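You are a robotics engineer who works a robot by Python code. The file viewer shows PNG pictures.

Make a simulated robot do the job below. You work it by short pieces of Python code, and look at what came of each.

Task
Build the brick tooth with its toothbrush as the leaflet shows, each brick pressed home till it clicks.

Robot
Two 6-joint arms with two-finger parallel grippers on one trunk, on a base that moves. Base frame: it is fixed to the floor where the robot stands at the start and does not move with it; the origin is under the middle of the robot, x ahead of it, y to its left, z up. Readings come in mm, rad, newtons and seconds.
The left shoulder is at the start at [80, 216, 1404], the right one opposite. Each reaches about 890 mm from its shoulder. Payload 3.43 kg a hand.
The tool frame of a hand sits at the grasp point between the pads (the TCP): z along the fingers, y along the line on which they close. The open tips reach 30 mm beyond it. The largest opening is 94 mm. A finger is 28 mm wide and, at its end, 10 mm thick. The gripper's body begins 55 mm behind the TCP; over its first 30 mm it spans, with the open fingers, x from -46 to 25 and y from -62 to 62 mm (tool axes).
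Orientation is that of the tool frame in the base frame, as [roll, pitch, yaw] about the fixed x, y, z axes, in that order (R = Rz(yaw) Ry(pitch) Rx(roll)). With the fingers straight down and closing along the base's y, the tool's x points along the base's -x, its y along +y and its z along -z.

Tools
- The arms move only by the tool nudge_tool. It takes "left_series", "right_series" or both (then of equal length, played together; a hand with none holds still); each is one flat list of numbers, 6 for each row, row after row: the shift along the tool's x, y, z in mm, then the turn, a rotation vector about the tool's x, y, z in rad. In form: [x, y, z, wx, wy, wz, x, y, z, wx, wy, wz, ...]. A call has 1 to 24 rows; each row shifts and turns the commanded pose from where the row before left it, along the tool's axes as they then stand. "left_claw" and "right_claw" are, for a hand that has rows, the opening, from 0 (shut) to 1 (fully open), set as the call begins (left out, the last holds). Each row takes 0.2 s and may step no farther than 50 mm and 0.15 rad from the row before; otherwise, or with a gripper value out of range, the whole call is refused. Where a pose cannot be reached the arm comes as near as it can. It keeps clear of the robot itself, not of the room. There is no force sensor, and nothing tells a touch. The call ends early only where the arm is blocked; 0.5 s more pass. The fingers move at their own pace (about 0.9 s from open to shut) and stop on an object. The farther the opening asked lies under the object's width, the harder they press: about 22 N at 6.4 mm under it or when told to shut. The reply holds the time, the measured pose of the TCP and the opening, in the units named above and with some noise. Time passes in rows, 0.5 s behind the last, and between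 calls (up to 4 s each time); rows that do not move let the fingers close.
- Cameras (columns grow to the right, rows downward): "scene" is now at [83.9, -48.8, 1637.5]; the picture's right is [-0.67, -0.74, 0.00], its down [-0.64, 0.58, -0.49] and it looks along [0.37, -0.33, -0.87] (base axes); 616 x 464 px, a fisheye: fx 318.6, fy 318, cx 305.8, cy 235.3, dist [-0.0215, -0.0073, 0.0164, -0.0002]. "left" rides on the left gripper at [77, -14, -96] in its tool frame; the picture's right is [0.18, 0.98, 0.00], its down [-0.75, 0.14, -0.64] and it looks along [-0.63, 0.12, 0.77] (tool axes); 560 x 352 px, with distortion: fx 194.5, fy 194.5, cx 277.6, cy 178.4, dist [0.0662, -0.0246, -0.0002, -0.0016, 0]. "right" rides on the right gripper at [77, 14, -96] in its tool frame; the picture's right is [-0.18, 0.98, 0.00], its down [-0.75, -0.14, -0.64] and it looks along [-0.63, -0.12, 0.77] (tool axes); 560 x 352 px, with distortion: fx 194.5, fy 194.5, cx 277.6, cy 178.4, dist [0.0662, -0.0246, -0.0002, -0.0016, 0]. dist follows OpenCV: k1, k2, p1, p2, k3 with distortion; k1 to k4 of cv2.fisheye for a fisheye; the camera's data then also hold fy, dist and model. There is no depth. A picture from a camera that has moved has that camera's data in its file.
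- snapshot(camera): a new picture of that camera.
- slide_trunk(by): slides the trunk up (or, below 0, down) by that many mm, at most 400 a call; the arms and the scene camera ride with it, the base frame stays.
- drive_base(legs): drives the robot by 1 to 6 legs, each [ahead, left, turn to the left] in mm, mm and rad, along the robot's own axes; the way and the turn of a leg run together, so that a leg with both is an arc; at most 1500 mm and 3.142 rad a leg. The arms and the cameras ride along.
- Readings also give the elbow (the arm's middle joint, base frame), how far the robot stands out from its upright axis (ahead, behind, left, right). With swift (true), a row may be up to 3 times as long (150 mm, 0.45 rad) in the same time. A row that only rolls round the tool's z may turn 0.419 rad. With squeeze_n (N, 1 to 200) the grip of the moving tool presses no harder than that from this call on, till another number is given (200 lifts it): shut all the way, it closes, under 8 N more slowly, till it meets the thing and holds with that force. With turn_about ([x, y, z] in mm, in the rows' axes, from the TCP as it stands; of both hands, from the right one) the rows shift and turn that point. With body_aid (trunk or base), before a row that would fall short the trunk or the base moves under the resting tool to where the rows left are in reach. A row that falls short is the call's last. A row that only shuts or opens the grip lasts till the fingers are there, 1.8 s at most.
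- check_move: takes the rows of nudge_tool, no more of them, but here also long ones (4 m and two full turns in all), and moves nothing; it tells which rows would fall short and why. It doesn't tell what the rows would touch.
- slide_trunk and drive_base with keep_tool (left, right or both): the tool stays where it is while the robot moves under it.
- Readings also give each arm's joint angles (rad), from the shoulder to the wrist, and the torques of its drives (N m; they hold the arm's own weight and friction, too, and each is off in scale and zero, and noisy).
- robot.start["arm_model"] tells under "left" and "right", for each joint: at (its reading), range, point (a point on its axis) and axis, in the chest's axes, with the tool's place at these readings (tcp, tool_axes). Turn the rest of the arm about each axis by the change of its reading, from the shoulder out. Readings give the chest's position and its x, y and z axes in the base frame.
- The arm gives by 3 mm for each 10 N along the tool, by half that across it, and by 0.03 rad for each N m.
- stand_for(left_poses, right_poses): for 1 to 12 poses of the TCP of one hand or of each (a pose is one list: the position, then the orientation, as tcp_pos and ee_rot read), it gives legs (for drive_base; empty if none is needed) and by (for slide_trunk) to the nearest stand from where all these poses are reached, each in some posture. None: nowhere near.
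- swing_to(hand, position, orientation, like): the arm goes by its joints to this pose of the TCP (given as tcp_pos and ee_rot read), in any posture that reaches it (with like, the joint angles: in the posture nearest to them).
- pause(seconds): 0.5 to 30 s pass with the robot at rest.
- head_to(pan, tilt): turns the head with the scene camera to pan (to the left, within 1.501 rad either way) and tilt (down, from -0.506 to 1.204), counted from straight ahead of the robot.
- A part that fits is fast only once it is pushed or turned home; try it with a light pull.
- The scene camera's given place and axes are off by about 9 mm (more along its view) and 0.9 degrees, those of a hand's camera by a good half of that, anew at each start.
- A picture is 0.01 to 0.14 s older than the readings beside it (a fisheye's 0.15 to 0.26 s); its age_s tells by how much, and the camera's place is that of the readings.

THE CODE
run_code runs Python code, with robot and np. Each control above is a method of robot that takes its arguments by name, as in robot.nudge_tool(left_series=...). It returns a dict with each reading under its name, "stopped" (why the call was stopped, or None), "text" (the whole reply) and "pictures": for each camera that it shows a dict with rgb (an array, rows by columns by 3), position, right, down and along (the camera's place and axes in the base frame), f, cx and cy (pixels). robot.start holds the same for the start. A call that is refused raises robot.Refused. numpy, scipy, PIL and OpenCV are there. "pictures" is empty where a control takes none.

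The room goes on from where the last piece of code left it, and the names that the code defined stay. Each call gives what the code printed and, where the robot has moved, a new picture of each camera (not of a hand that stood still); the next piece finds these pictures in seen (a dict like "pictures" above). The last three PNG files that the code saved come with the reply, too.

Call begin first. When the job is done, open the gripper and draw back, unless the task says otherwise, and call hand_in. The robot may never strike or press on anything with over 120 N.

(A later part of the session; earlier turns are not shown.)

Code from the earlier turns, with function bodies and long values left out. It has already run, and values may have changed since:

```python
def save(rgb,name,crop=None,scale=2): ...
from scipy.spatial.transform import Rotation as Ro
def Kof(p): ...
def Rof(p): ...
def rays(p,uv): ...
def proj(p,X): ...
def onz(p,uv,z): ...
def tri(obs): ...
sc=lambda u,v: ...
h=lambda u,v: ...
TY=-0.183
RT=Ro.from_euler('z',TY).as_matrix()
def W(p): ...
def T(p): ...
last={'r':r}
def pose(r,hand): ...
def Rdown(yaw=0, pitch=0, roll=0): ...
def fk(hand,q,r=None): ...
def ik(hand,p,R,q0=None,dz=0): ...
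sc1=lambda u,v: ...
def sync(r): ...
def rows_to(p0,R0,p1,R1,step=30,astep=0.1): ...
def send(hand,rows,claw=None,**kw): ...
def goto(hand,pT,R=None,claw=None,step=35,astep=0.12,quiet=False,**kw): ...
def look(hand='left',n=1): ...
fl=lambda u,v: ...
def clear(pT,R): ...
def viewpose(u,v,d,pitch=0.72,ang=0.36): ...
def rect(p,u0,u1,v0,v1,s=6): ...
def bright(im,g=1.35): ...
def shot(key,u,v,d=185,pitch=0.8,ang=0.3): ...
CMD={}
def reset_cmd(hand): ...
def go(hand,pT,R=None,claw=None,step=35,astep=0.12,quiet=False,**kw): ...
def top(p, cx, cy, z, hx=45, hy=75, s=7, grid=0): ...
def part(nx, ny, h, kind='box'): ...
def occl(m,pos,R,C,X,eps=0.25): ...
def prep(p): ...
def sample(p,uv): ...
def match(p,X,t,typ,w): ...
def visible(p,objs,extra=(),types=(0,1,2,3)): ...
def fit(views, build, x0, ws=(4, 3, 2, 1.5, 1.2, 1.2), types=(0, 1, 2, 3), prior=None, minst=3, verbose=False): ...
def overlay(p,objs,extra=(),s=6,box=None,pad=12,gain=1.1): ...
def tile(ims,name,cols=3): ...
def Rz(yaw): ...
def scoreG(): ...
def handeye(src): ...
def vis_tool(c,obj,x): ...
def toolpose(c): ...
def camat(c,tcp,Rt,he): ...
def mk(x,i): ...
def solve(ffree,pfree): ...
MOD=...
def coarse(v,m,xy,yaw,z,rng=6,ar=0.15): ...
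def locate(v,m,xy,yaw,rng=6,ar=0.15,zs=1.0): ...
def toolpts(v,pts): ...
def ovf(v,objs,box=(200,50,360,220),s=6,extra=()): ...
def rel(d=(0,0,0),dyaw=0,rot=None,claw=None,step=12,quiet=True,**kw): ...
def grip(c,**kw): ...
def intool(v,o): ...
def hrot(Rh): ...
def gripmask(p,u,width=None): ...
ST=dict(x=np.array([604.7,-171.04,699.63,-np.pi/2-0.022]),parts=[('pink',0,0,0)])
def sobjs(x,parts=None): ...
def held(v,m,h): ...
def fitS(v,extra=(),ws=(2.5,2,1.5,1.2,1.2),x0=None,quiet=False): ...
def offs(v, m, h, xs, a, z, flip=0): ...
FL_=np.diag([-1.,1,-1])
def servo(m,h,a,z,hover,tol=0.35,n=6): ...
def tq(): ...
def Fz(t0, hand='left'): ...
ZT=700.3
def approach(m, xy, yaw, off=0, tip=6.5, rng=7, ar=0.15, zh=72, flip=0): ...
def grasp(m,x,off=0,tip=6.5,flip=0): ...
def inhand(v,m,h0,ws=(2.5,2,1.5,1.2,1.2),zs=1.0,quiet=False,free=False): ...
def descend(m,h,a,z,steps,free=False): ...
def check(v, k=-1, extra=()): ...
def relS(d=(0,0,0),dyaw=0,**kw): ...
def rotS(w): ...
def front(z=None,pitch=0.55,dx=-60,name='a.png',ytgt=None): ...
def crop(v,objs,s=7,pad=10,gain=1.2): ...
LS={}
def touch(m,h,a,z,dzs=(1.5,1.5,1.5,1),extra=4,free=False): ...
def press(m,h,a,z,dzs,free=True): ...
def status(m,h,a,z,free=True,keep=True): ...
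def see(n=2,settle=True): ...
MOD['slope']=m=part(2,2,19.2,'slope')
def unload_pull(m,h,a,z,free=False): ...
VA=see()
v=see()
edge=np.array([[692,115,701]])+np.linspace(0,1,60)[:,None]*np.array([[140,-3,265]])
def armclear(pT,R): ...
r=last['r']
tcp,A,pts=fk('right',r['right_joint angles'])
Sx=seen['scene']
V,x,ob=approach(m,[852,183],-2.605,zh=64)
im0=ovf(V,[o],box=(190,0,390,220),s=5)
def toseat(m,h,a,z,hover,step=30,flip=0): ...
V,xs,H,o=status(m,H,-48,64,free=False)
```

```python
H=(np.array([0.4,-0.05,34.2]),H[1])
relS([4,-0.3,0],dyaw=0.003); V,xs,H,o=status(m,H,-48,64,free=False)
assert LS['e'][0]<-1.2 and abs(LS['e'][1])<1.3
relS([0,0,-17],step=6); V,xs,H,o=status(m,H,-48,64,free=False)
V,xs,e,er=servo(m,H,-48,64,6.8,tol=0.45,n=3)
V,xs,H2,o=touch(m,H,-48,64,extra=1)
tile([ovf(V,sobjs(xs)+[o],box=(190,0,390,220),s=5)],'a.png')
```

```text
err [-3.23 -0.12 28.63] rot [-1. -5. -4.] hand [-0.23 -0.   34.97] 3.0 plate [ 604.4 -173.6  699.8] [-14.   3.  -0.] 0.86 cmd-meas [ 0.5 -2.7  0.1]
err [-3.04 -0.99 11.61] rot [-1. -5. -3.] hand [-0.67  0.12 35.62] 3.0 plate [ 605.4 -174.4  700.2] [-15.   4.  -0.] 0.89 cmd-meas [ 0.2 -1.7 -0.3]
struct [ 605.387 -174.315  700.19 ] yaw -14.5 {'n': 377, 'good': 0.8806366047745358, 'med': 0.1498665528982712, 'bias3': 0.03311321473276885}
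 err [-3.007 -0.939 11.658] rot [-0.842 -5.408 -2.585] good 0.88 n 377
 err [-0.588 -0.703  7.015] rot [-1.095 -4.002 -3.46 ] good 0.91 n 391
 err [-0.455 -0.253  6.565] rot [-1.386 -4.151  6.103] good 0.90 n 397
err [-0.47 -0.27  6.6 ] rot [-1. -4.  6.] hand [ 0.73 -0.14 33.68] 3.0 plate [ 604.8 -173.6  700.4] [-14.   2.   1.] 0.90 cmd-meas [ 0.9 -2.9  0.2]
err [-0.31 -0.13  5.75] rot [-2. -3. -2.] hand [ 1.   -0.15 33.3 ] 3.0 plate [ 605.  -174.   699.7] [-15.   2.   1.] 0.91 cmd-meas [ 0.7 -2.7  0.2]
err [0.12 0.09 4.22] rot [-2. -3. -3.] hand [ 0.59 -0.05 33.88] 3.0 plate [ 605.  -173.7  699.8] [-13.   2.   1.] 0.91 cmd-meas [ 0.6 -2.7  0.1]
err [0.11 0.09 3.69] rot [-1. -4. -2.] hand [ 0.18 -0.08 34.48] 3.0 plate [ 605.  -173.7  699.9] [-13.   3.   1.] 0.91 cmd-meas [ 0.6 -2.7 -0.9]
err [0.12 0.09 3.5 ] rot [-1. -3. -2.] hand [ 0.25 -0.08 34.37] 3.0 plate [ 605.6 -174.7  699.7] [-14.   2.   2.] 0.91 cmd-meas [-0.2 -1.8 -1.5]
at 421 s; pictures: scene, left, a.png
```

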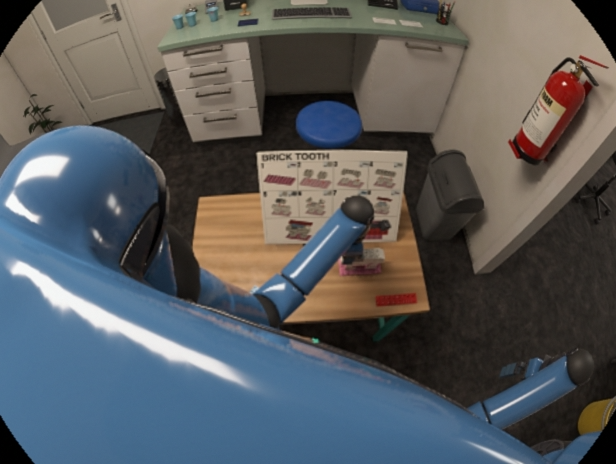

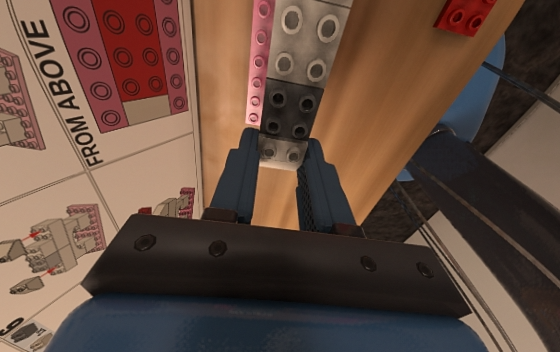

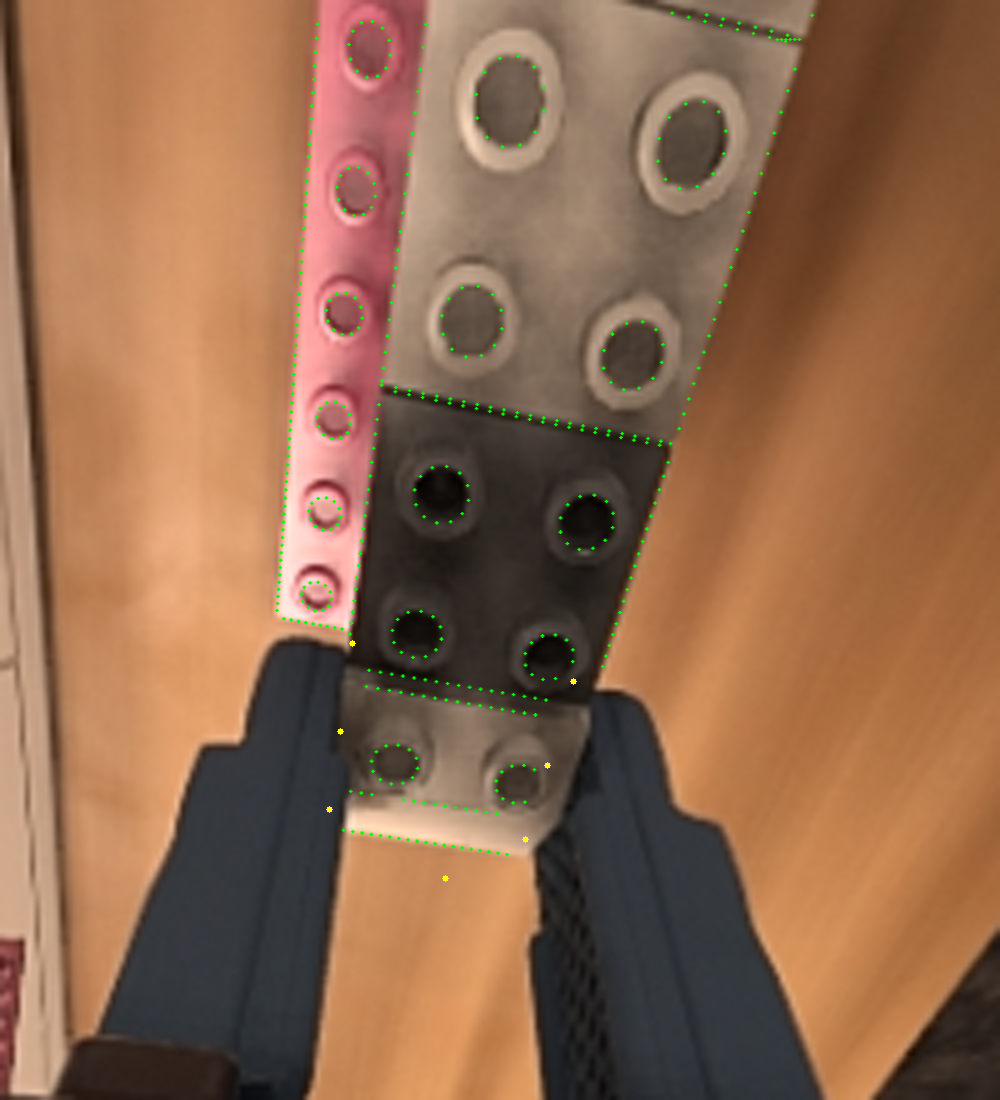

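```python
V,xs,H2,o=press(m,H,-48,64,[3,3,2.5,2.5],free=False)
assert LS['e'][2]<0.8
unload_pull(m,H,-48,64)
ST['parts'].append(('slope',-48,64,1))
V=see(); xs=check(V); ST['x']=np.r_[xs[:2],699.9,xs[3]]
V,xs=front(z=800,dx=-75,pitch=0.5)
for k in range(1,len(ST['parts'])): check(V,k)
tile([crop(V,sobjs(xs),s=8,gain=1.4)],'a.png',cols=1)
```

```text
err [0.14 0.13 2.99] rot [ 0. -3. -3.] hand [ 0.15 -0.08 34.5 ] 3.0 plate [ 605.  -173.8  699.2] [-14.   2.   2.] 0.89 cmd-meas [ 0.5 -2.7 -3.6]
err [0.14 0.12 0.31] rot [ 1. -2. -2.] hand [-0.32 -0.08 35.14] 3.0 plate [ 604.6 -173.7  700.3] [-13.   2.   2.] 0.88 cmd-meas [ 1.  -2.7 -4.9]
err [0.14 0.11 0.3 ] rot [ 1. -2. -2.] hand [-0.28 -0.07 35.07] 3.0 plate [ 604.6 -173.7  700.3] [-14.   2.   2.] 0.89 cmd-meas [ 1.  -2.8 -7.4]
err [0.15 0.12 0.29] rot [ 1. -2. -2.] hand [-0.3  -0.07 35.11] 3.0 plate [ 604.6 -173.7  700.2] [-14.   2.   2.] 0.87 cmd-meas [ 1.  -2.7 -9.8]
unload [-0.952  2.641  9.836]
err [0.14 0.1  0.35] rot [ 1. -2. -2.] hand [-0.27 -0.09 35.05] 3.0 plate [ 603.9 -173.8  700.2] [-16.   1.   1.] 0.88 cmd-meas [ 1.4 -1.6 -1.5]
err [0.15 0.11 0.37] rot [ 1. -2. -2.] hand [-0.2  -0.1  34.93] 3.0 plate [ 604.7 -173.   701.1] [-16.   4.   4.] 0.87 cmd-meas [ 0.2 -2.2  1.5]
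width 46.9
check ('slope', -48, 64, 1) shift [-0.71 -0.01 -0.71] struct [ 605.2 -172.1  700.7] [-15.   4.   1.] good 0.89
struct [ 604.606 -172.824  699.89 ] yaw -9.5 {'n': 1147, 'good': 0.7863993025283348, 'med': 0.27922337363874117, 'bias3': 0.40466198623071714}
check ('b22', -32, 6.4, 0) shift [0.02 0.01 0.15] struct [ 604.6 -172.8  699.9] [ -9.   1. -10.] good 0.78
check ('b22', 32, 6.4, 0) shift [-0.49 -0.    0.52] struct [ 604.6 -172.8  699.9] [ -9.   1. -10.] good 0.79
check ('arch', 0, 25.6, 0) shift [0.   0.02 0.57] struct [ 604.6 -172.8  699.9] [ -9.   1. -10.] good 0.79
check ('b24', 32, 44.8, 0) shift [ 0.41  0.   -0.32] struct [ 604.6 -172.8  699.9] [ -9.   1. -10.] good 0.80
check ('b24', -32, 44.8, 0) shift [ 0.53 -0.01 -0.04] struct [ 604.6 -172.8  699.9] [ -9.   1. -10.] good 0.79
check ('b22', 16, 64, 0) shift [-0.32  0.01  0.05] struct [ 604.6 -172.8  699.9] [ -9.   1. -10.] good 0.77
check ('b22', -16, 64, 0) shift [ 0.   -0.01  0.05] struct [ 604.6 -172.8  699.9] [ -9.   1. -10.] good 0.79
check ('slope', 48, 64, 0) shift [ 0.51 -0.   -0.01] struct [ 604.6 -172.8  699.9] [ -9.   1. -10.] good 0.80
check ('slope', -48, 64, 1) shift [-0.1  -0.   -0.06] struct [ 604.6 -172.8  699.9] [ -9.   1. -10.] good 0.78
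at 436 s; pictures: scene, left, a.png
```

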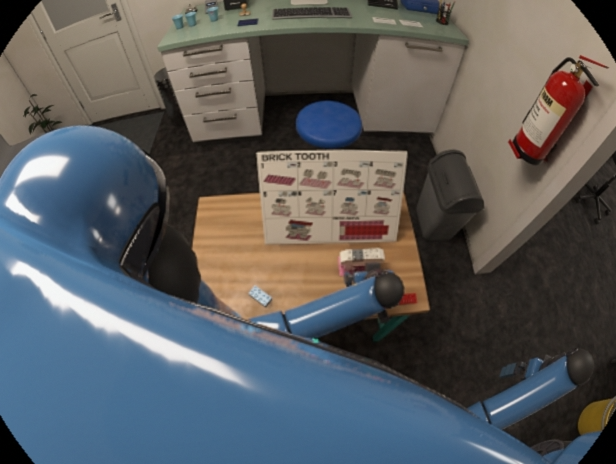

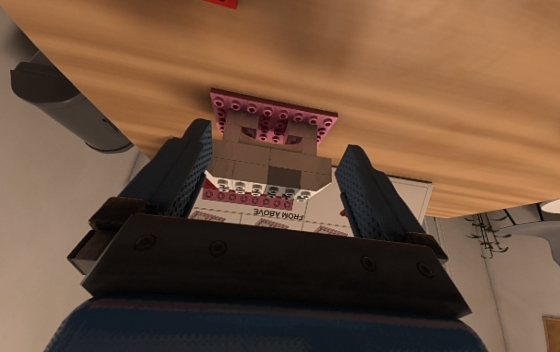

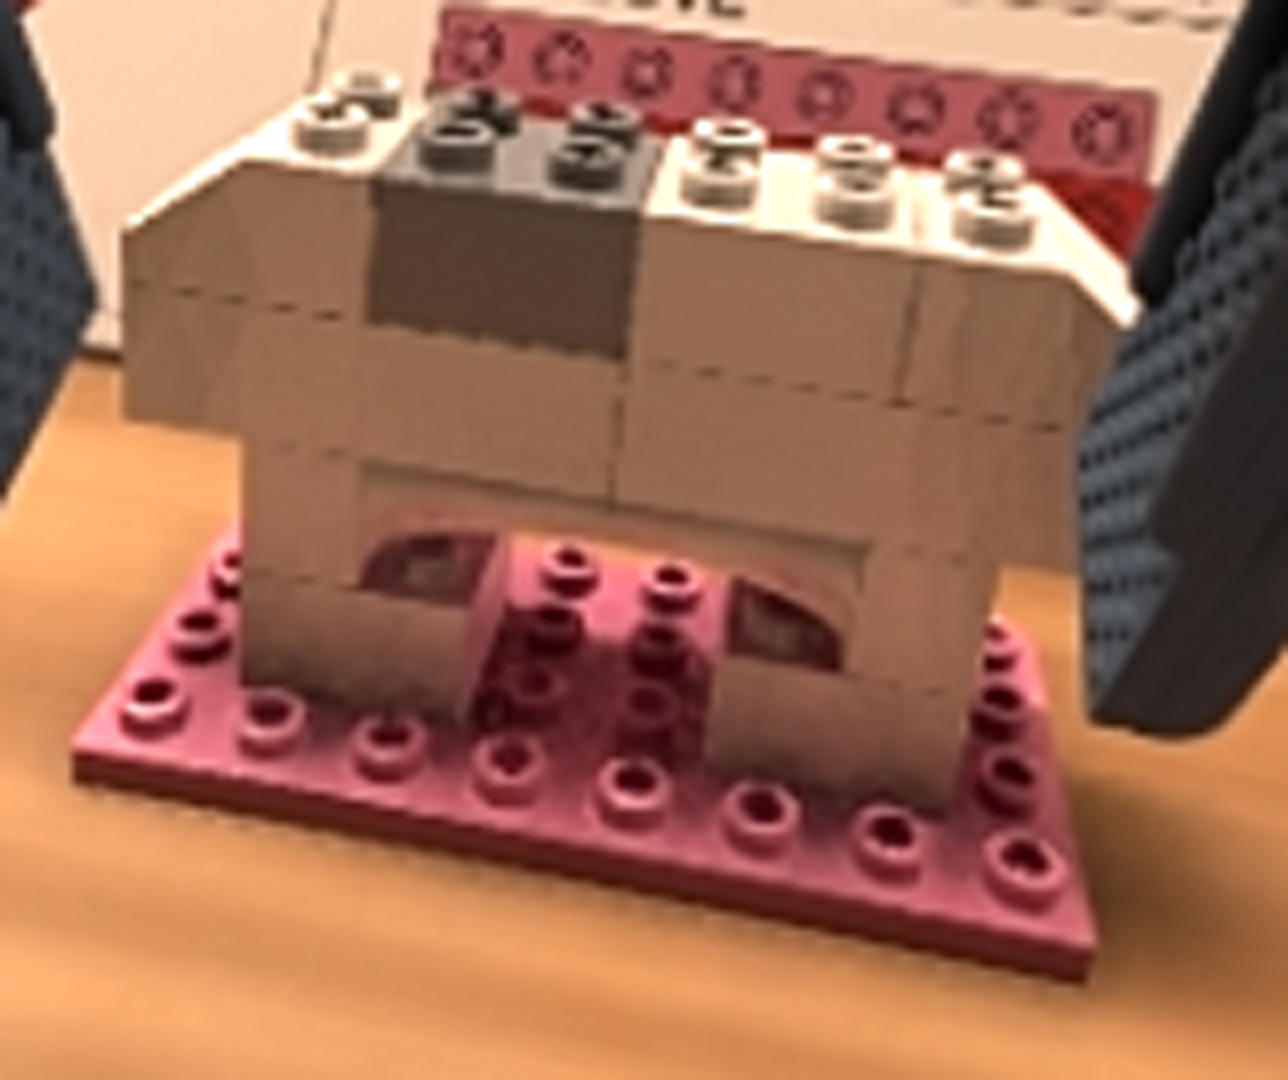

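```python
go('left',[510,-150,840],Rdown(0,0.2),quiet=True)
r=sync(robot.slide_trunk(by=40)); v=see(); CMD['left']=(v['tcp'],v['Rt']); print(T(v['tcp']))
for pT,yw in [([520,129,737],0.9),([520,129,800],0.9),([540,0,840],0),([560,-60,870],-1.57),([606,-171,900],-1.57),([480,-280,730],-1.57),([480,-280,890],-1.57)]: print(pT,ik('left',W(pT),Rdown(yw)))
go('left',[530,0,830],Rdown(0.3),quiet=True)
m=MOD['b24']
V,x,ob=approach(m,[520,129],0.9,zh=75)
tile([overlay(V,ob,s=8)],'a.png')
```

```text
[ 509.15  -146.22   879.906]
[520, 129, 737] (array([ 0.497, -0.419,  0.   ,  1.768, -0.   , -1.349,  1.009]), 5.071832855503416e-13)
[520, 129, 800] (array([ 0.497, -0.461,  0.   ,  1.997, -0.   , -1.536,  1.009]), 2.115261948562516e-12)
[540, 0, 840] (array([-0.019, -0.28 ,  0.   ,  1.996,  0.   , -1.717,  0.626]), 1.4231662171149931e-13)
[560, -60, 870] (array([-0.139, -0.123,  0.   ,  1.952,  0.   , -1.829, -0.824]), 2.795490677078381e-13)
[606, -171, 900] (array([-0.259,  0.195,  0.   ,  1.678,  0.   , -1.873, -0.705]), 1.1577031132214713e-12)
[480, -280, 730] (array([-0.635,  0.363,  0.   ,  0.893,  0.   , -1.256, -0.329]), 2.4314993661238597e-13)
[480, -280, 890] (array([-0.635,  0.282,  0.   ,  1.526,  0.   , -1.808, -0.329]), 2.4016869147924395e-13)
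!! ["left hand out of reach, approached as far as the arm can: row 5 (row 5: the arm would meet the robot's body; short by 4.0 mm and 0.017 rad)"]
left at [524.232 103.427 785.3  ] err [  4.232 -25.573  10.   ] rot err [  -1.888    0.889 -114.407] w 56.5
located [521.823 130.011 698.88    0.89 ] {'n': 307, 'good': 0.8469055374592834, 'med': 0.22339240012648093, 'bias3': 0.24445483269065588}
at 442 s; pictures: scene, right, left, a.png
```

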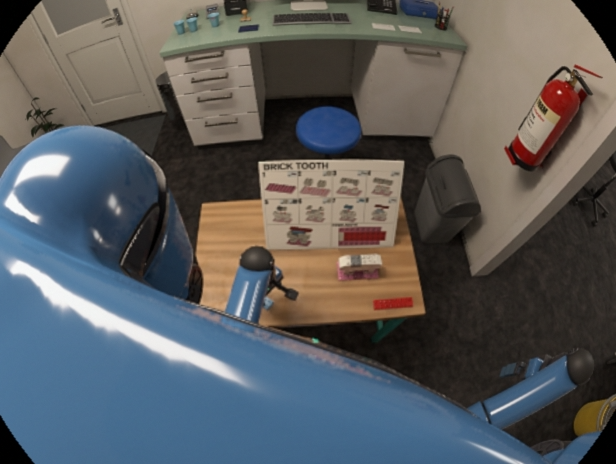

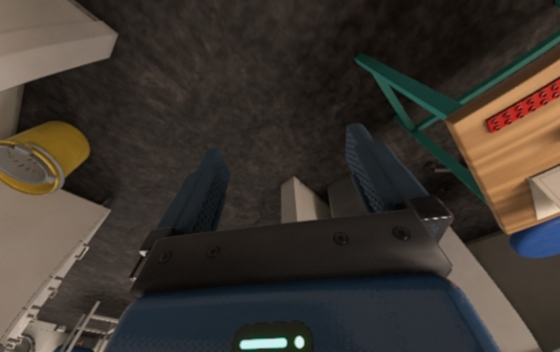

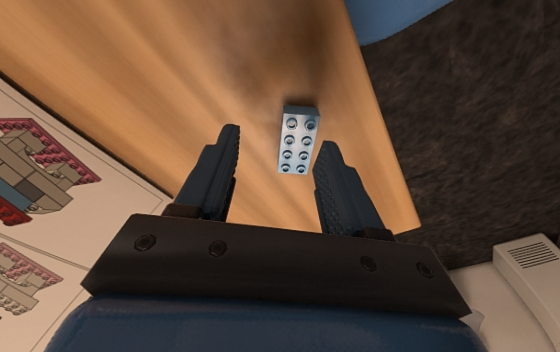

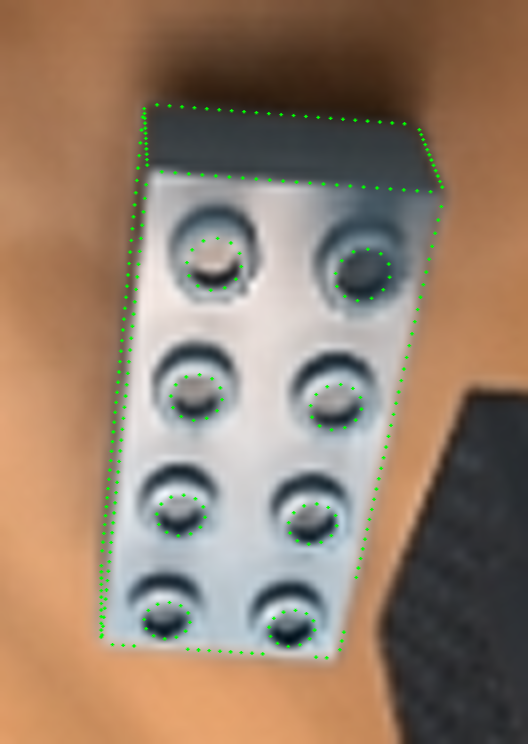

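```python
v=see(); CMD['left']=(v['tcp'],v['Rt'])
go('left',[560,60,840],Rdown(0))
r=sync(robot.drive_base(legs=[[0,0,0.6],[-35,-150,0]])); print(r['stopped'])
r=sync(robot.head_to(pan=0,tilt=1.05))
v=see(); CMD['left']=(v['tcp'],v['Rt'])
print(T([*r['robot x, y, heading'][:2],0]),r['robot x, y, heading'][2]-TY,T(v['tcp']))
for pT,yw in [([520,129,737],0.9),([606,-171,900],-1.57),([480,-280,730],-1.57),([480,-280,890],-1.57)]: print(pT,ik('left',W(pT),Rdown(yw)))
V,x,ob=approach(m,[521,130],0.89,zh=75)
tile([overlay(V,ob,s=8)],'a.png')
```

```text
left at [559.913  60.097 839.6  ] err [-0.087  0.097 -0.4  ] rot err [-0.588  2.001 -4.592] w 56.5
None
[ 105.619 -132.187    0.   ] -0.01200000000000001 [428.306 136.231 840.749]
[520, 129, 737] (array([ 0.147, -0.029,  0.   ,  1.438,  0.   , -1.409,  0.766]), 4.204728649867921e-12)
[606, -171, 900] (array([-0.537,  0.386,  0.   ,  1.406,  0.   , -1.792, -1.02 ]), 4.765823788223508e-13)
[480, -280, 730] (array([-0.885,  0.412,  0.   ,  0.818,  0.   , -1.231, -0.673]), 3.121484146743434e-13)
[480, -280, 890] (array([-0.885,  0.318,  0.   ,  1.478,  0.   , -1.796, -0.673]), 1.1871125982165022e-13)
left at [520.56  127.663 777.2  ] err [-0.44  -2.337  1.9  ] rot err [-1.478  4.532  0.587] w 56.5
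located [521.421 130.692 699.87    0.883] {'n': 314, 'good': 0.9426751592356688, 'med': 0.19020362279012692, 'bias3': 0.12713413260733464}
at 452 s; pictures: scene, right, left, a.png
```

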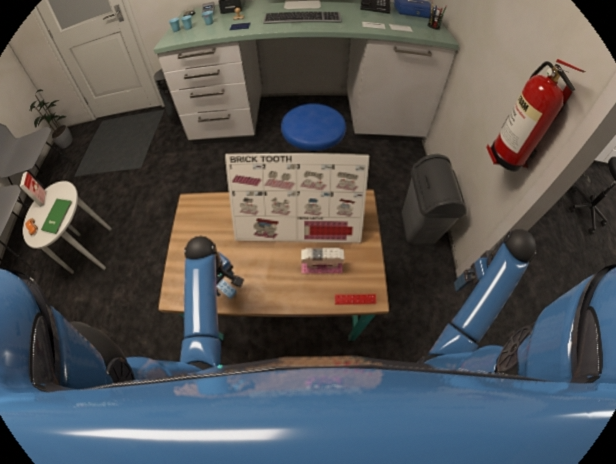

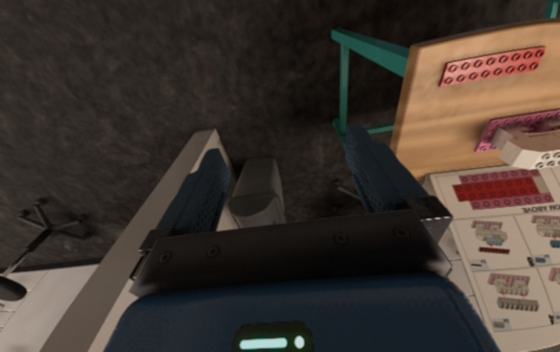

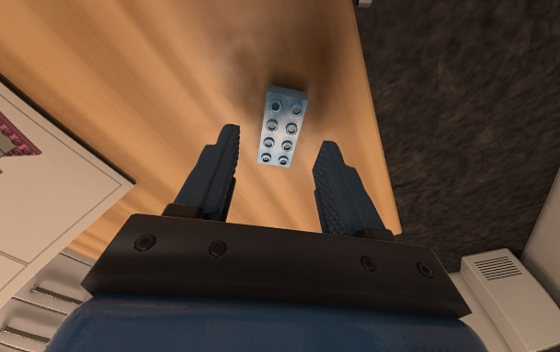

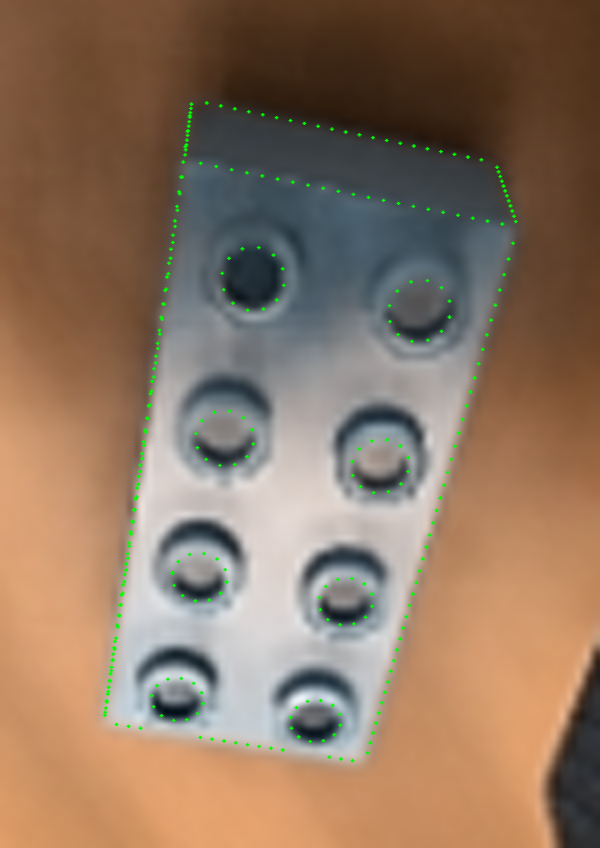

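```python
V,H,o=grasp(m,x,off=0,tip=5); im0=ovf(V,[o],box=(190,0,390,220),s=5)
go('left',[540,90,840],Rdown(-0.3),quiet=True)
go('left',[590,0,865],Rdown(-1.58),quiet=True)
toseat(m,H,0,83.2,35); 
V=see(); xs,info=fitS(V,[held(V,m,H)],ws=(5,4,3,2,1.5,1.2)); ST['x']=np.r_[xs[:2],699.9,xs[3]]
toseat(m,H,0,83.2,11,step=12)
V,xs,e,er=servo(m,H,0,83.2,6.8,tol=0.45,n=3)
V,xs,H2,o=touch(m,H,0,83.2,extra=2)
tile([im0,ovf(V,sobjs(xs)+[o],box=(190,0,390,220),s=5)],'a.png')
```

```text
left at [520.05  127.671 735.2  ] err [-1.371 -3.021 -1.6  ] rot err [1.5   3.414 4.656] w 56.5
located [521.616 129.593 698.953   0.881] {'n': 257, 'good': 0.9027237354085603, 'med': 0.20290174125624588, 'bias3': 0.15888414875453266}
grasp corr [ 1.384  0.761 -1.91 ] [-1.445 -2.788 -6.825]
width 37.5
width 30.9
in hand [ 0.037 -0.025 34.907] tilt mrad [-0.     1.332  0.   ] good 0.92 n 182
in hand [-0.116  0.009 35.102] tilt mrad [-0.     1.332  0.   ] good 0.95 n 182
left at [ 604.346 -175.044  851.5  ] err [-0.814 -3.011 -1.702] rot err [-1.938  3.626 -3.389] w 30.8
struct [ 605.731 -172.909  699.108] yaw -16.7 {'n': 543, 'good': 0.8710865561694291, 'med': 0.1637456818863009, 'bias3': 0.054490883364133866}
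left at [ 605.041 -174.407  827.1  ] err [-0.682 -1.613 -2.102] rot err [-1.936  3.628 -2.064] w 30.8
struct [ 605.549 -173.294  699.284] yaw -15.5 {'n': 410, 'good': 0.8609756097560975, 'med': 0.15357955278914528, 'bias3': 0.001561806880321516}
 err [ 1.454 -0.626 10.317] rot [-2.184 -2.875 -2.294] good 0.86 n 410
 err [0.504 0.457 6.986] rot [-1.243 -3.264 -2.914] good 0.89 n 415
 err [-0.259 -0.196  7.076] rot [-2.38  -3.054 -2.955] good 0.88 n 398
err [-0.25 -0.16  7.04] rot [-2. -3. -3.] hand [ 0.29 -0.08 34.71] 1.0 plate [ 604.8 -172.7  698.6] [-16.   3.   0.] 0.89 cmd-meas [0.9 1.  2.1]
err [-0.11  0.1   5.22] rot [-2. -3. -3.] hand [ 0.28 -0.08 34.72] 1.0 plate [ 605.8 -173.2  699.5] [-15.   2.   1.] 0.89 cmd-meas [-0.3  1.4  1.6]
err [ 0.22 -0.06  4.02] rot [-2. -4. -2.] hand [ 0.28 -0.09 34.72] 1.0 plate [ 606.1 -172.8  699.2] [-16.   3.   1.] 0.89 cmd-meas [-0.4  1.4  1.6]
err [ 0.26 -0.07  3.68] rot [-2. -3. -2.] hand [ 0.3  -0.09 34.7 ] 1.0 plate [ 606.  -172.9  699.1] [-16.   3.   1.] 0.88 cmd-meas [-0.3  1.7  0.5]
err [ 0.26 -0.09  3.67] rot [-2. -4. -2.] hand [ 0.3  -0.09 34.7 ] 1.0 plate [ 606.1 -172.7  699.1] [-16.   2.   2.] 0.88 cmd-meas [-0.4  1.6 -0.5]
at 475 s; pictures: scene, left, a.png
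```

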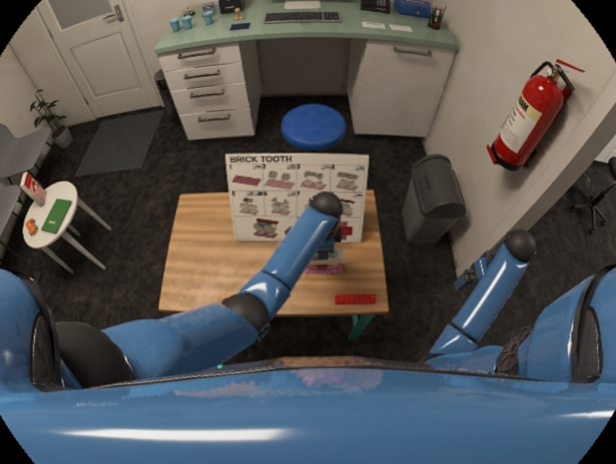

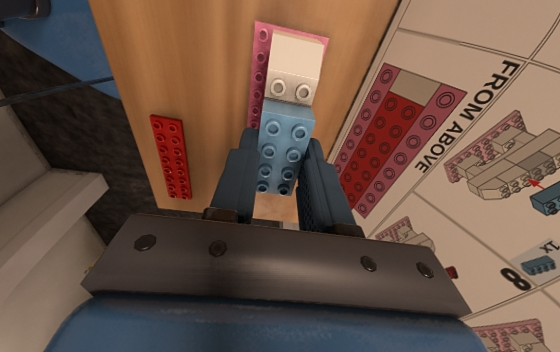

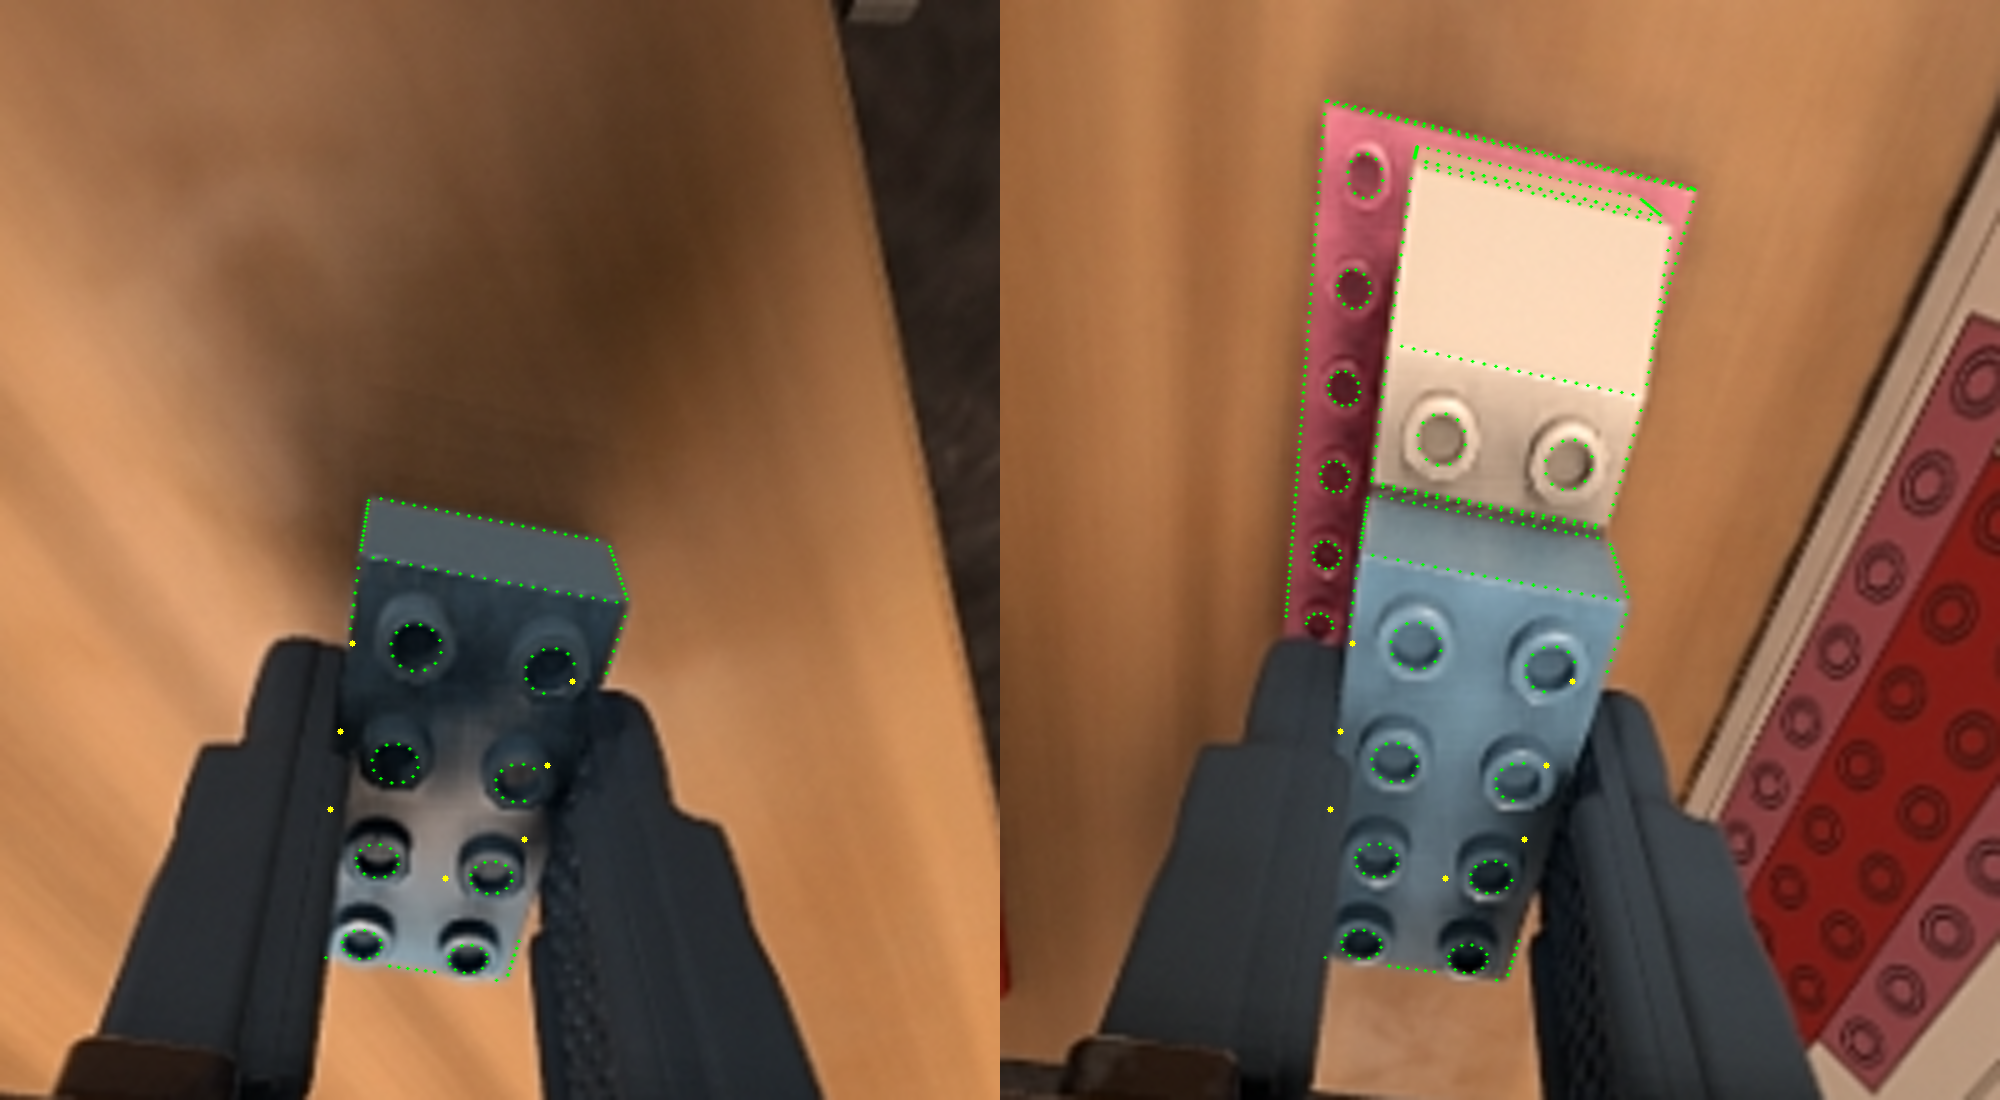

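```python
V,xs,H2,o=press(m,H,0,83.2,[3,3,2.5,2.5,2],free=False)
```

```text
err [ 0.24 -0.07  3.52] rot [-1. -3. -1.] hand [ 0.3 -0.1 34.7] 1.0 plate [ 605.1 -171.9  699.7] [-16.   4.   2.] 0.88 cmd-meas [ 0.5  1.  -4. ]
err [ 0.23 -0.02  3.17] rot [-0. -2. -1.] hand [ 0.33 -0.1  34.67] 1.0 plate [ 605.2 -171.9  699.8] [-17.   4.   1.] 0.87 cmd-meas [ 0.5  1.1 -6.7]
err [ 0.26 -0.02  1.16] rot [ 2. -0. -1.] hand [ 0.33 -0.11 34.68] 1.0 plate [ 605.2 -172.4  699.2] [-16.   4.   1.] 0.90 cmd-meas [ 0.6  1.7 -6.6]
err [ 0.24 -0.06  0.54] rot [ 2. -3. -2.] hand [ 0.4  -0.12 34.6 ] 1.0 plate [ 605.3 -172.8  699. ] [-15.   4.   3.] 0.89 cmd-meas [ 0.3  1.9 -8.3]
err [ 0.22 -0.06  0.58] rot [ 1. -3. -2.] hand [ 0.41 -0.12 34.57] 1.0 plate [ 605.3 -172.9  698.9] [-16.   4.   3.] 0.89 cmd-meas [  0.2   2.  -10.2]
at 480 s; pictures: scene, left
```

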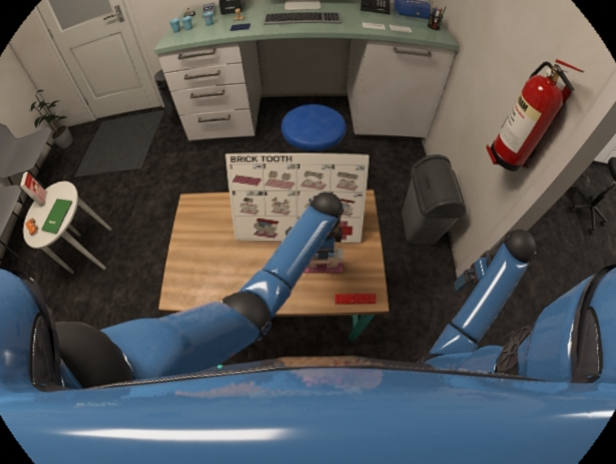

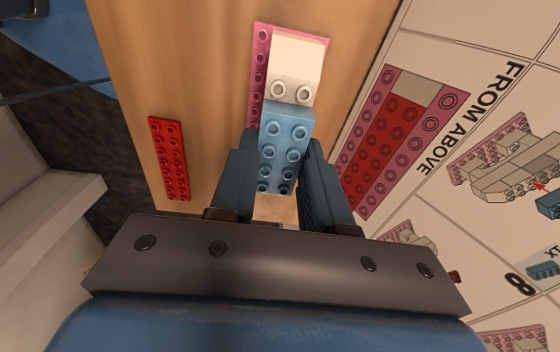

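```python
def unload_pull(m,h,a,z,free=False,bias=0):
    v=see(); d=T(v['tcp'])-T(CMD['left'][0]); up=d[2]+bias; print('unload',d)
    rel([d[0]*0.3,d[1]*0.3,up-1.5],step=3); v,xs,h,o=status(m,h,a,z,free)
    rel([0,0,4],step=2); v,xs2,h,o=status(m,h,a,z,free)
    rel([0,0,-4],step=2); grip(0.5); rel([0,0,40],step=15)
unload_pull(m,H,0,83.2,bias=1.5)
ST['parts'].append(('b24',0,83.2,0))
V=see(); xs=check(V); ST['x']=np.r_[xs[:2],699.9,xs[3]]; im0=overlay(V,sobjs(xs),s=5)
go('left',[485,-250,860],Rdown(-1.57),claw=0.6,quiet=True)
go('left',[485,-262,790],quiet=True)
V=see()
tile([im0,top(V,485,-280,ZT+10.5,50,100,5,10)],'a.png')
```

```text
unload [-0.192 -1.982 10.205]
err [ 0.23 -0.07  0.57] rot [ 1. -3. -1.] hand [ 0.43 -0.12 34.56] 1.0 plate [ 605.4 -173.   699. ] [-16.   4.   3.] 0.89 cmd-meas [ 0.1  1.5 -0.1]
err [ 0.22 -0.07  0.55] rot [ 1. -4. -1.] hand [ 0.43 -0.12 34.55] 1.0 plate [ 605.2 -172.5  701.6] [-16.   5.   3.] 0.89 cmd-meas [0.4 1.2 1.3]
width 47.0
check ('b24', 0, 83.2, 0) shift [-0.16 -0.05  0.6 ] struct [ 604.4 -173.1  699.7] [-17.   1.  -4.] good 0.91
at 489 s; pictures: scene, left, a.png
```

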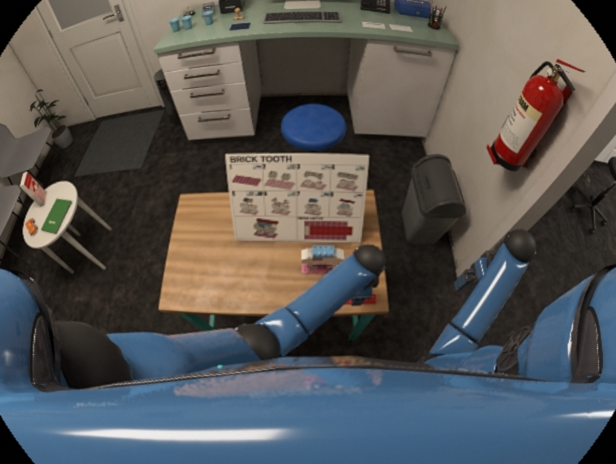

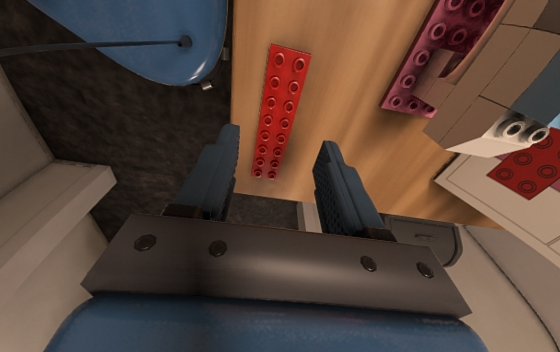

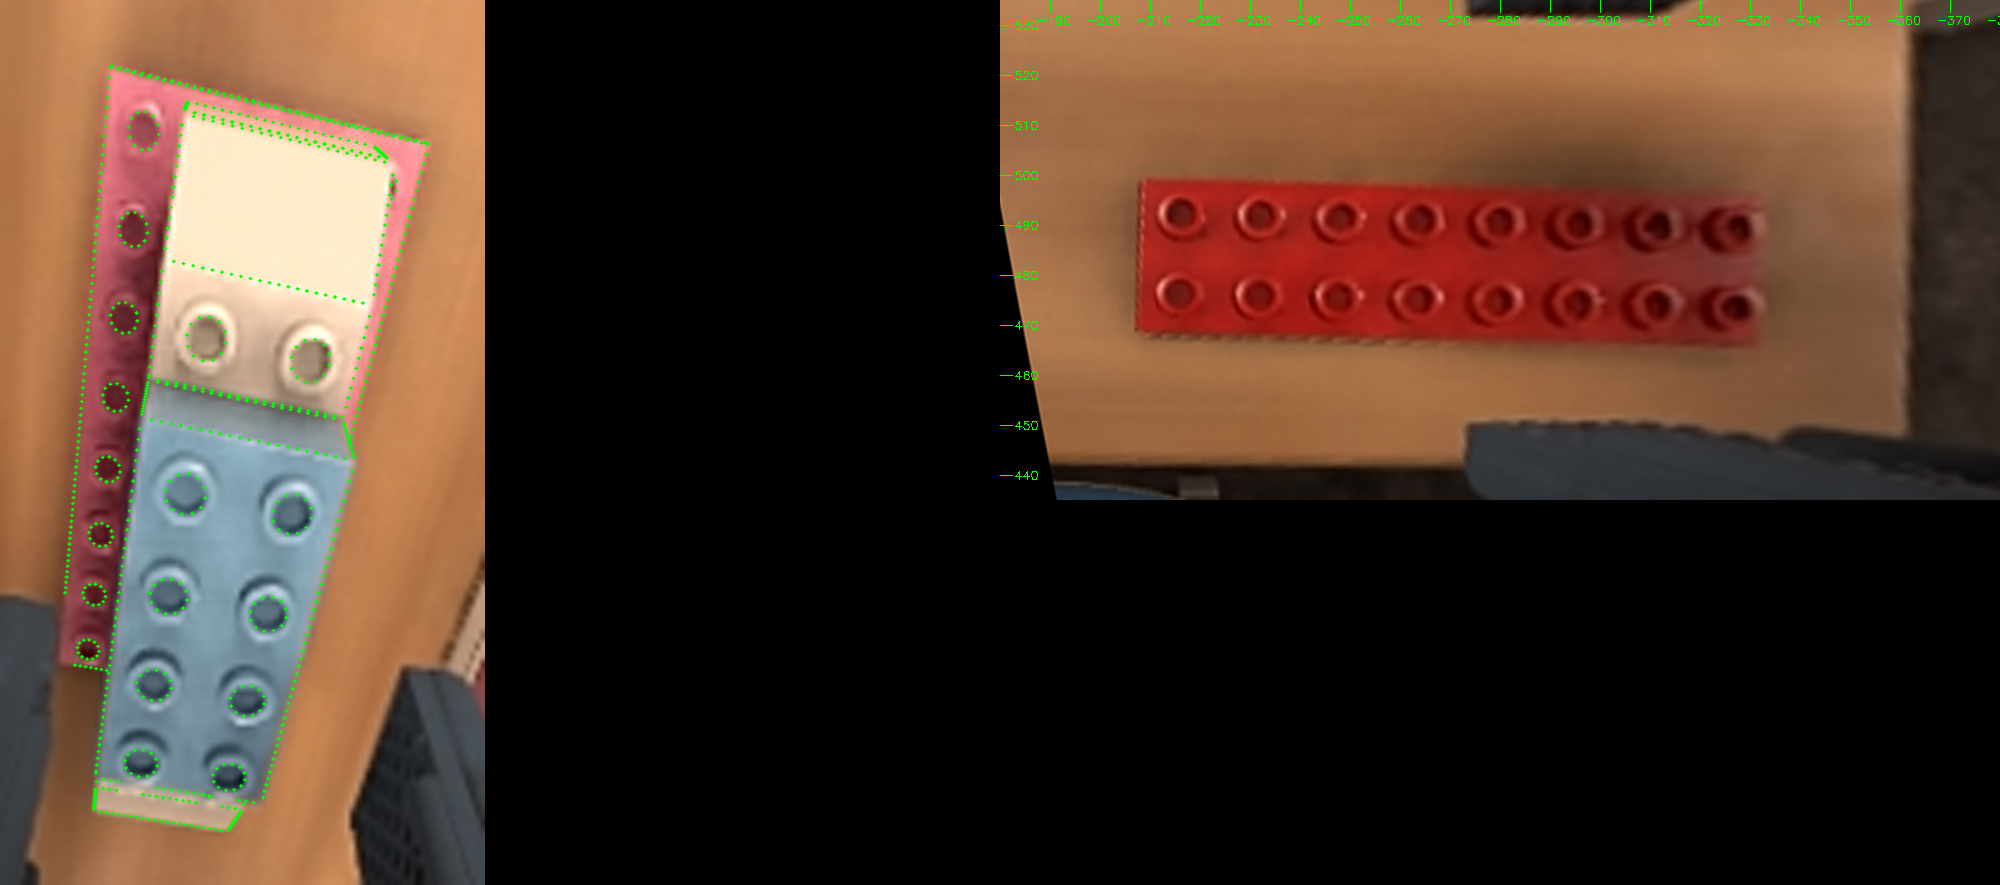

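```python
m=MOD['red']
x,ob=locate(V,m,[483,-271],-1.593)
f=np.array([np.cos(x[3]),np.sin(x[3])])
go('left',[*(x[:2]-15*f),ZT+40],Rdown(x[3]),claw=0.5,step=12)
v=see(); x,ob=locate(v,m,x[:2],x[3],rng=1.5,ar=.015)
d=np.r_[x[:2]-15*f,x[2]+34]-T(v['tcp']); w=Ro.from_matrix(Rdown(x[3])@v['Rt'].T).as_rotvec(); print(d,w*1000)
rel(d*[.7,.7,1],rot=w*0.6,step=4)
v=see(); h=intool(v,(m,W(x[:3]),Rz(x[3])))
for k in range(6):
    v=see(); h,o=inhand(v,m,h,zs=5,free=True); print('   tcp z',T(v['tcp'])[2],'cmd',T(CMD['left'][0])[2])
    if k<5: rel([0,0,-1.2],step=2); h=(h[0]-[0,0,0.6],h[1])
tile([ovf(v,[o],box=(190,0,390,230),s=5)],'a.png')
```

```text
located [ 482.776 -272.297  699.196   -1.596] {'n': 428, 'good': 0.9579439252336449, 'med': 0.1466983691700534, 'bias3': 0.06531342475420102}
left at [ 482.581 -258.394  740.5  ] err [-0.567 -1.093  0.2  ] rot err [1.01  0.383 1.034] w 46.8
located [ 482.409 -271.84   700.378   -1.599] {'n': 422, 'good': 0.9004739336492891, 'med': 0.18004437157126324, 'bias3': 0.07190374143537301}
[-0.17   0.909 -5.821] [-1.824  0.235 -4.345]
in hand [-14.259  -0.226  33.795] tilt mrad [ 0.176 -5.59   3.454] good 0.90 n 422
   tcp z 733.9399975228133 cmd 734.4789718097697
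in hand [-14.115  -0.4    32.61 ] tilt mrad [ 0.176 -5.652  3.454] good 0.90 n 417
   tcp z 732.0581892406644 cmd 733.2789718097697
in hand [-14.032   0.453  31.199] tilt mrad [ 0.172 -8.073  3.454] good 0.90 n 490
   tcp z 730.6391981488655 cmd 732.0789718097697
in hand [-13.958   0.265  30.382] tilt mrad [ 0.169 -9.901  3.454] good 0.88 n 399
   tcp z 730.0961270971063 cmd 730.8789718097696
in hand [-13.902   0.234  30.097] tilt mrad [ 0.171 -8.852  3.454] good 0.90 n 398
   tcp z 729.8697103317653 cmd 729.6789718097696
in hand [-13.906   0.214  30.101] tilt mrad [ 0.172 -8.244  3.454] good 0.89 n 398
   tcp z 729.8516900814857 cmd 728.4789718097695
at 497 s; pictures: scene, left, a.png
```

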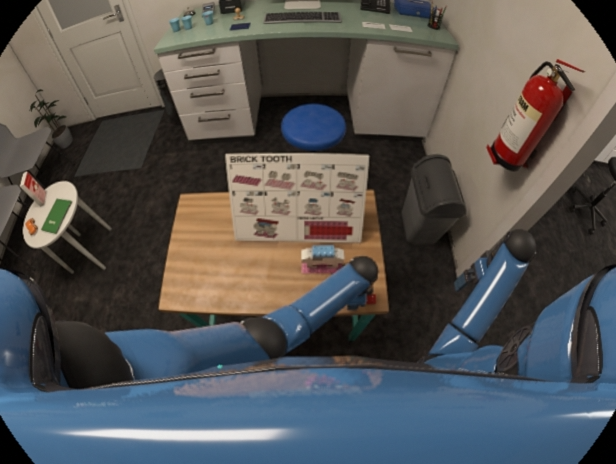

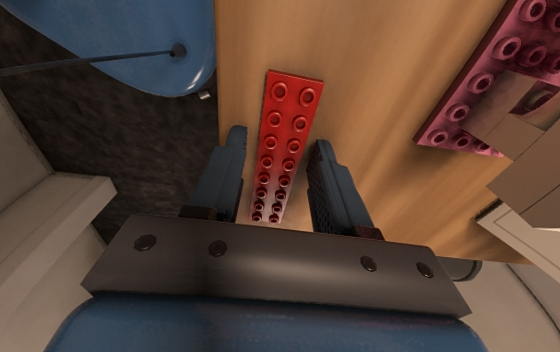

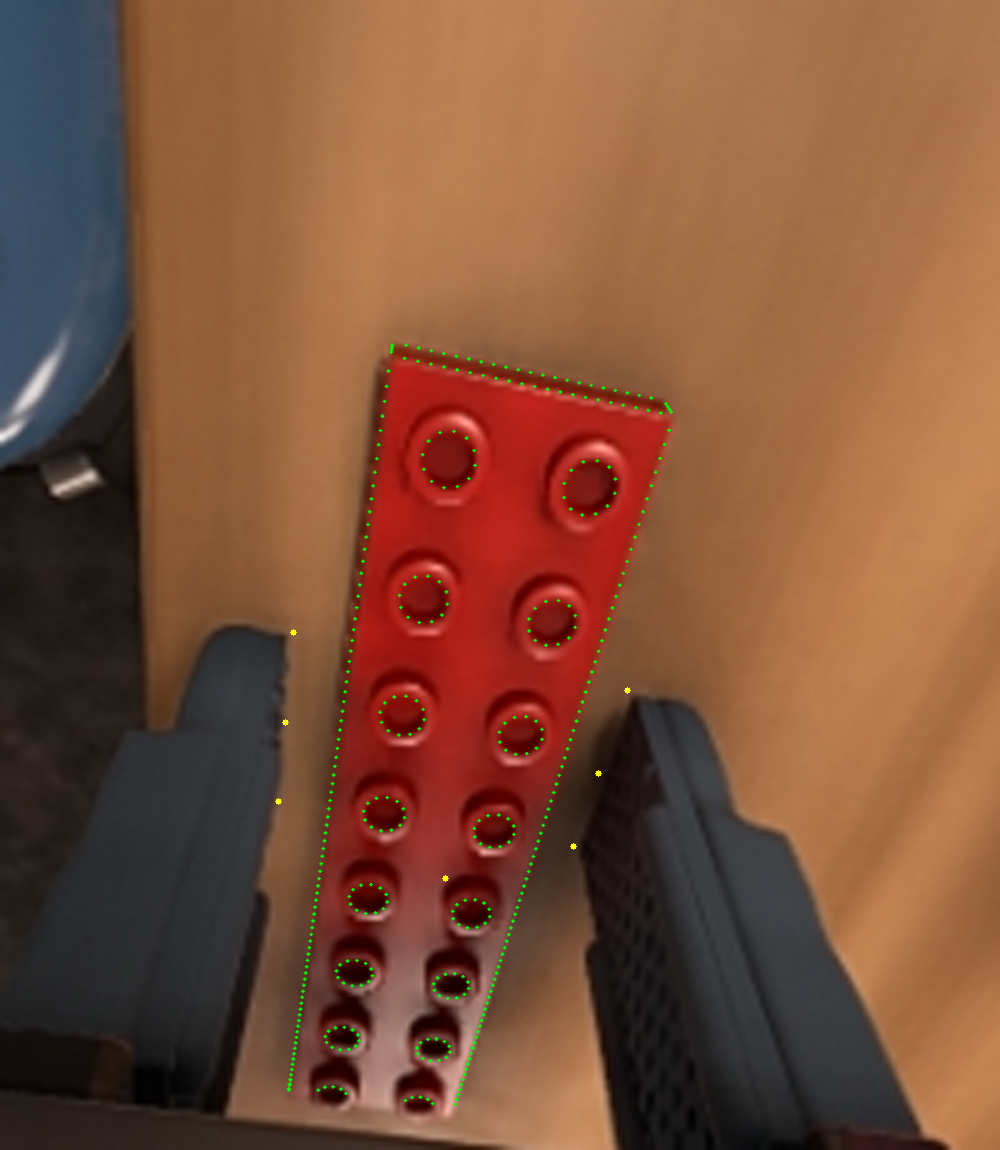

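```python
rel([0,0,2.6],step=2); v=see(); h,o=inhand(v,m,h,zs=5,free=True)
grip(0.4); grip(0)
v=see(); h=(h[0]*[1,0,1],Ro.from_rotvec([0,hrot(h[1])[1],0]).as_matrix()@FL_); h,o=inhand(v,m,h,zs=5,free=True)
rel([0,0,15],step=5); v=see(); h,o=inhand(v,m,h,zs=5,free=True)
rel([0,0,35],step=12); v=see(); H,o=inhand(v,m,h,zs=5,free=True); print(v['w'])
tile([ovf(v,[o],box=(190,0,390,230),s=5)],'a.png')
```

```text
in hand [-13.764   0.858  30.232] tilt mrad [ 0.169 -9.918  3.454] good 0.86 n 484
width 37.6
width 31.0
in hand [-13.548   0.04   30.284] tilt mrad [-0.   -6.04 -0.  ] good 0.93 n 307
in hand [-13.555   0.048  30.26 ] tilt mrad [-0.    -7.247 -0.   ] good 0.92 n 307
in hand [-13.636   0.09   30.287] tilt mrad [  0.    -10.075   0.   ] good 0.94 n 306
31.0
at 503 s; pictures: scene, left, a.png
```

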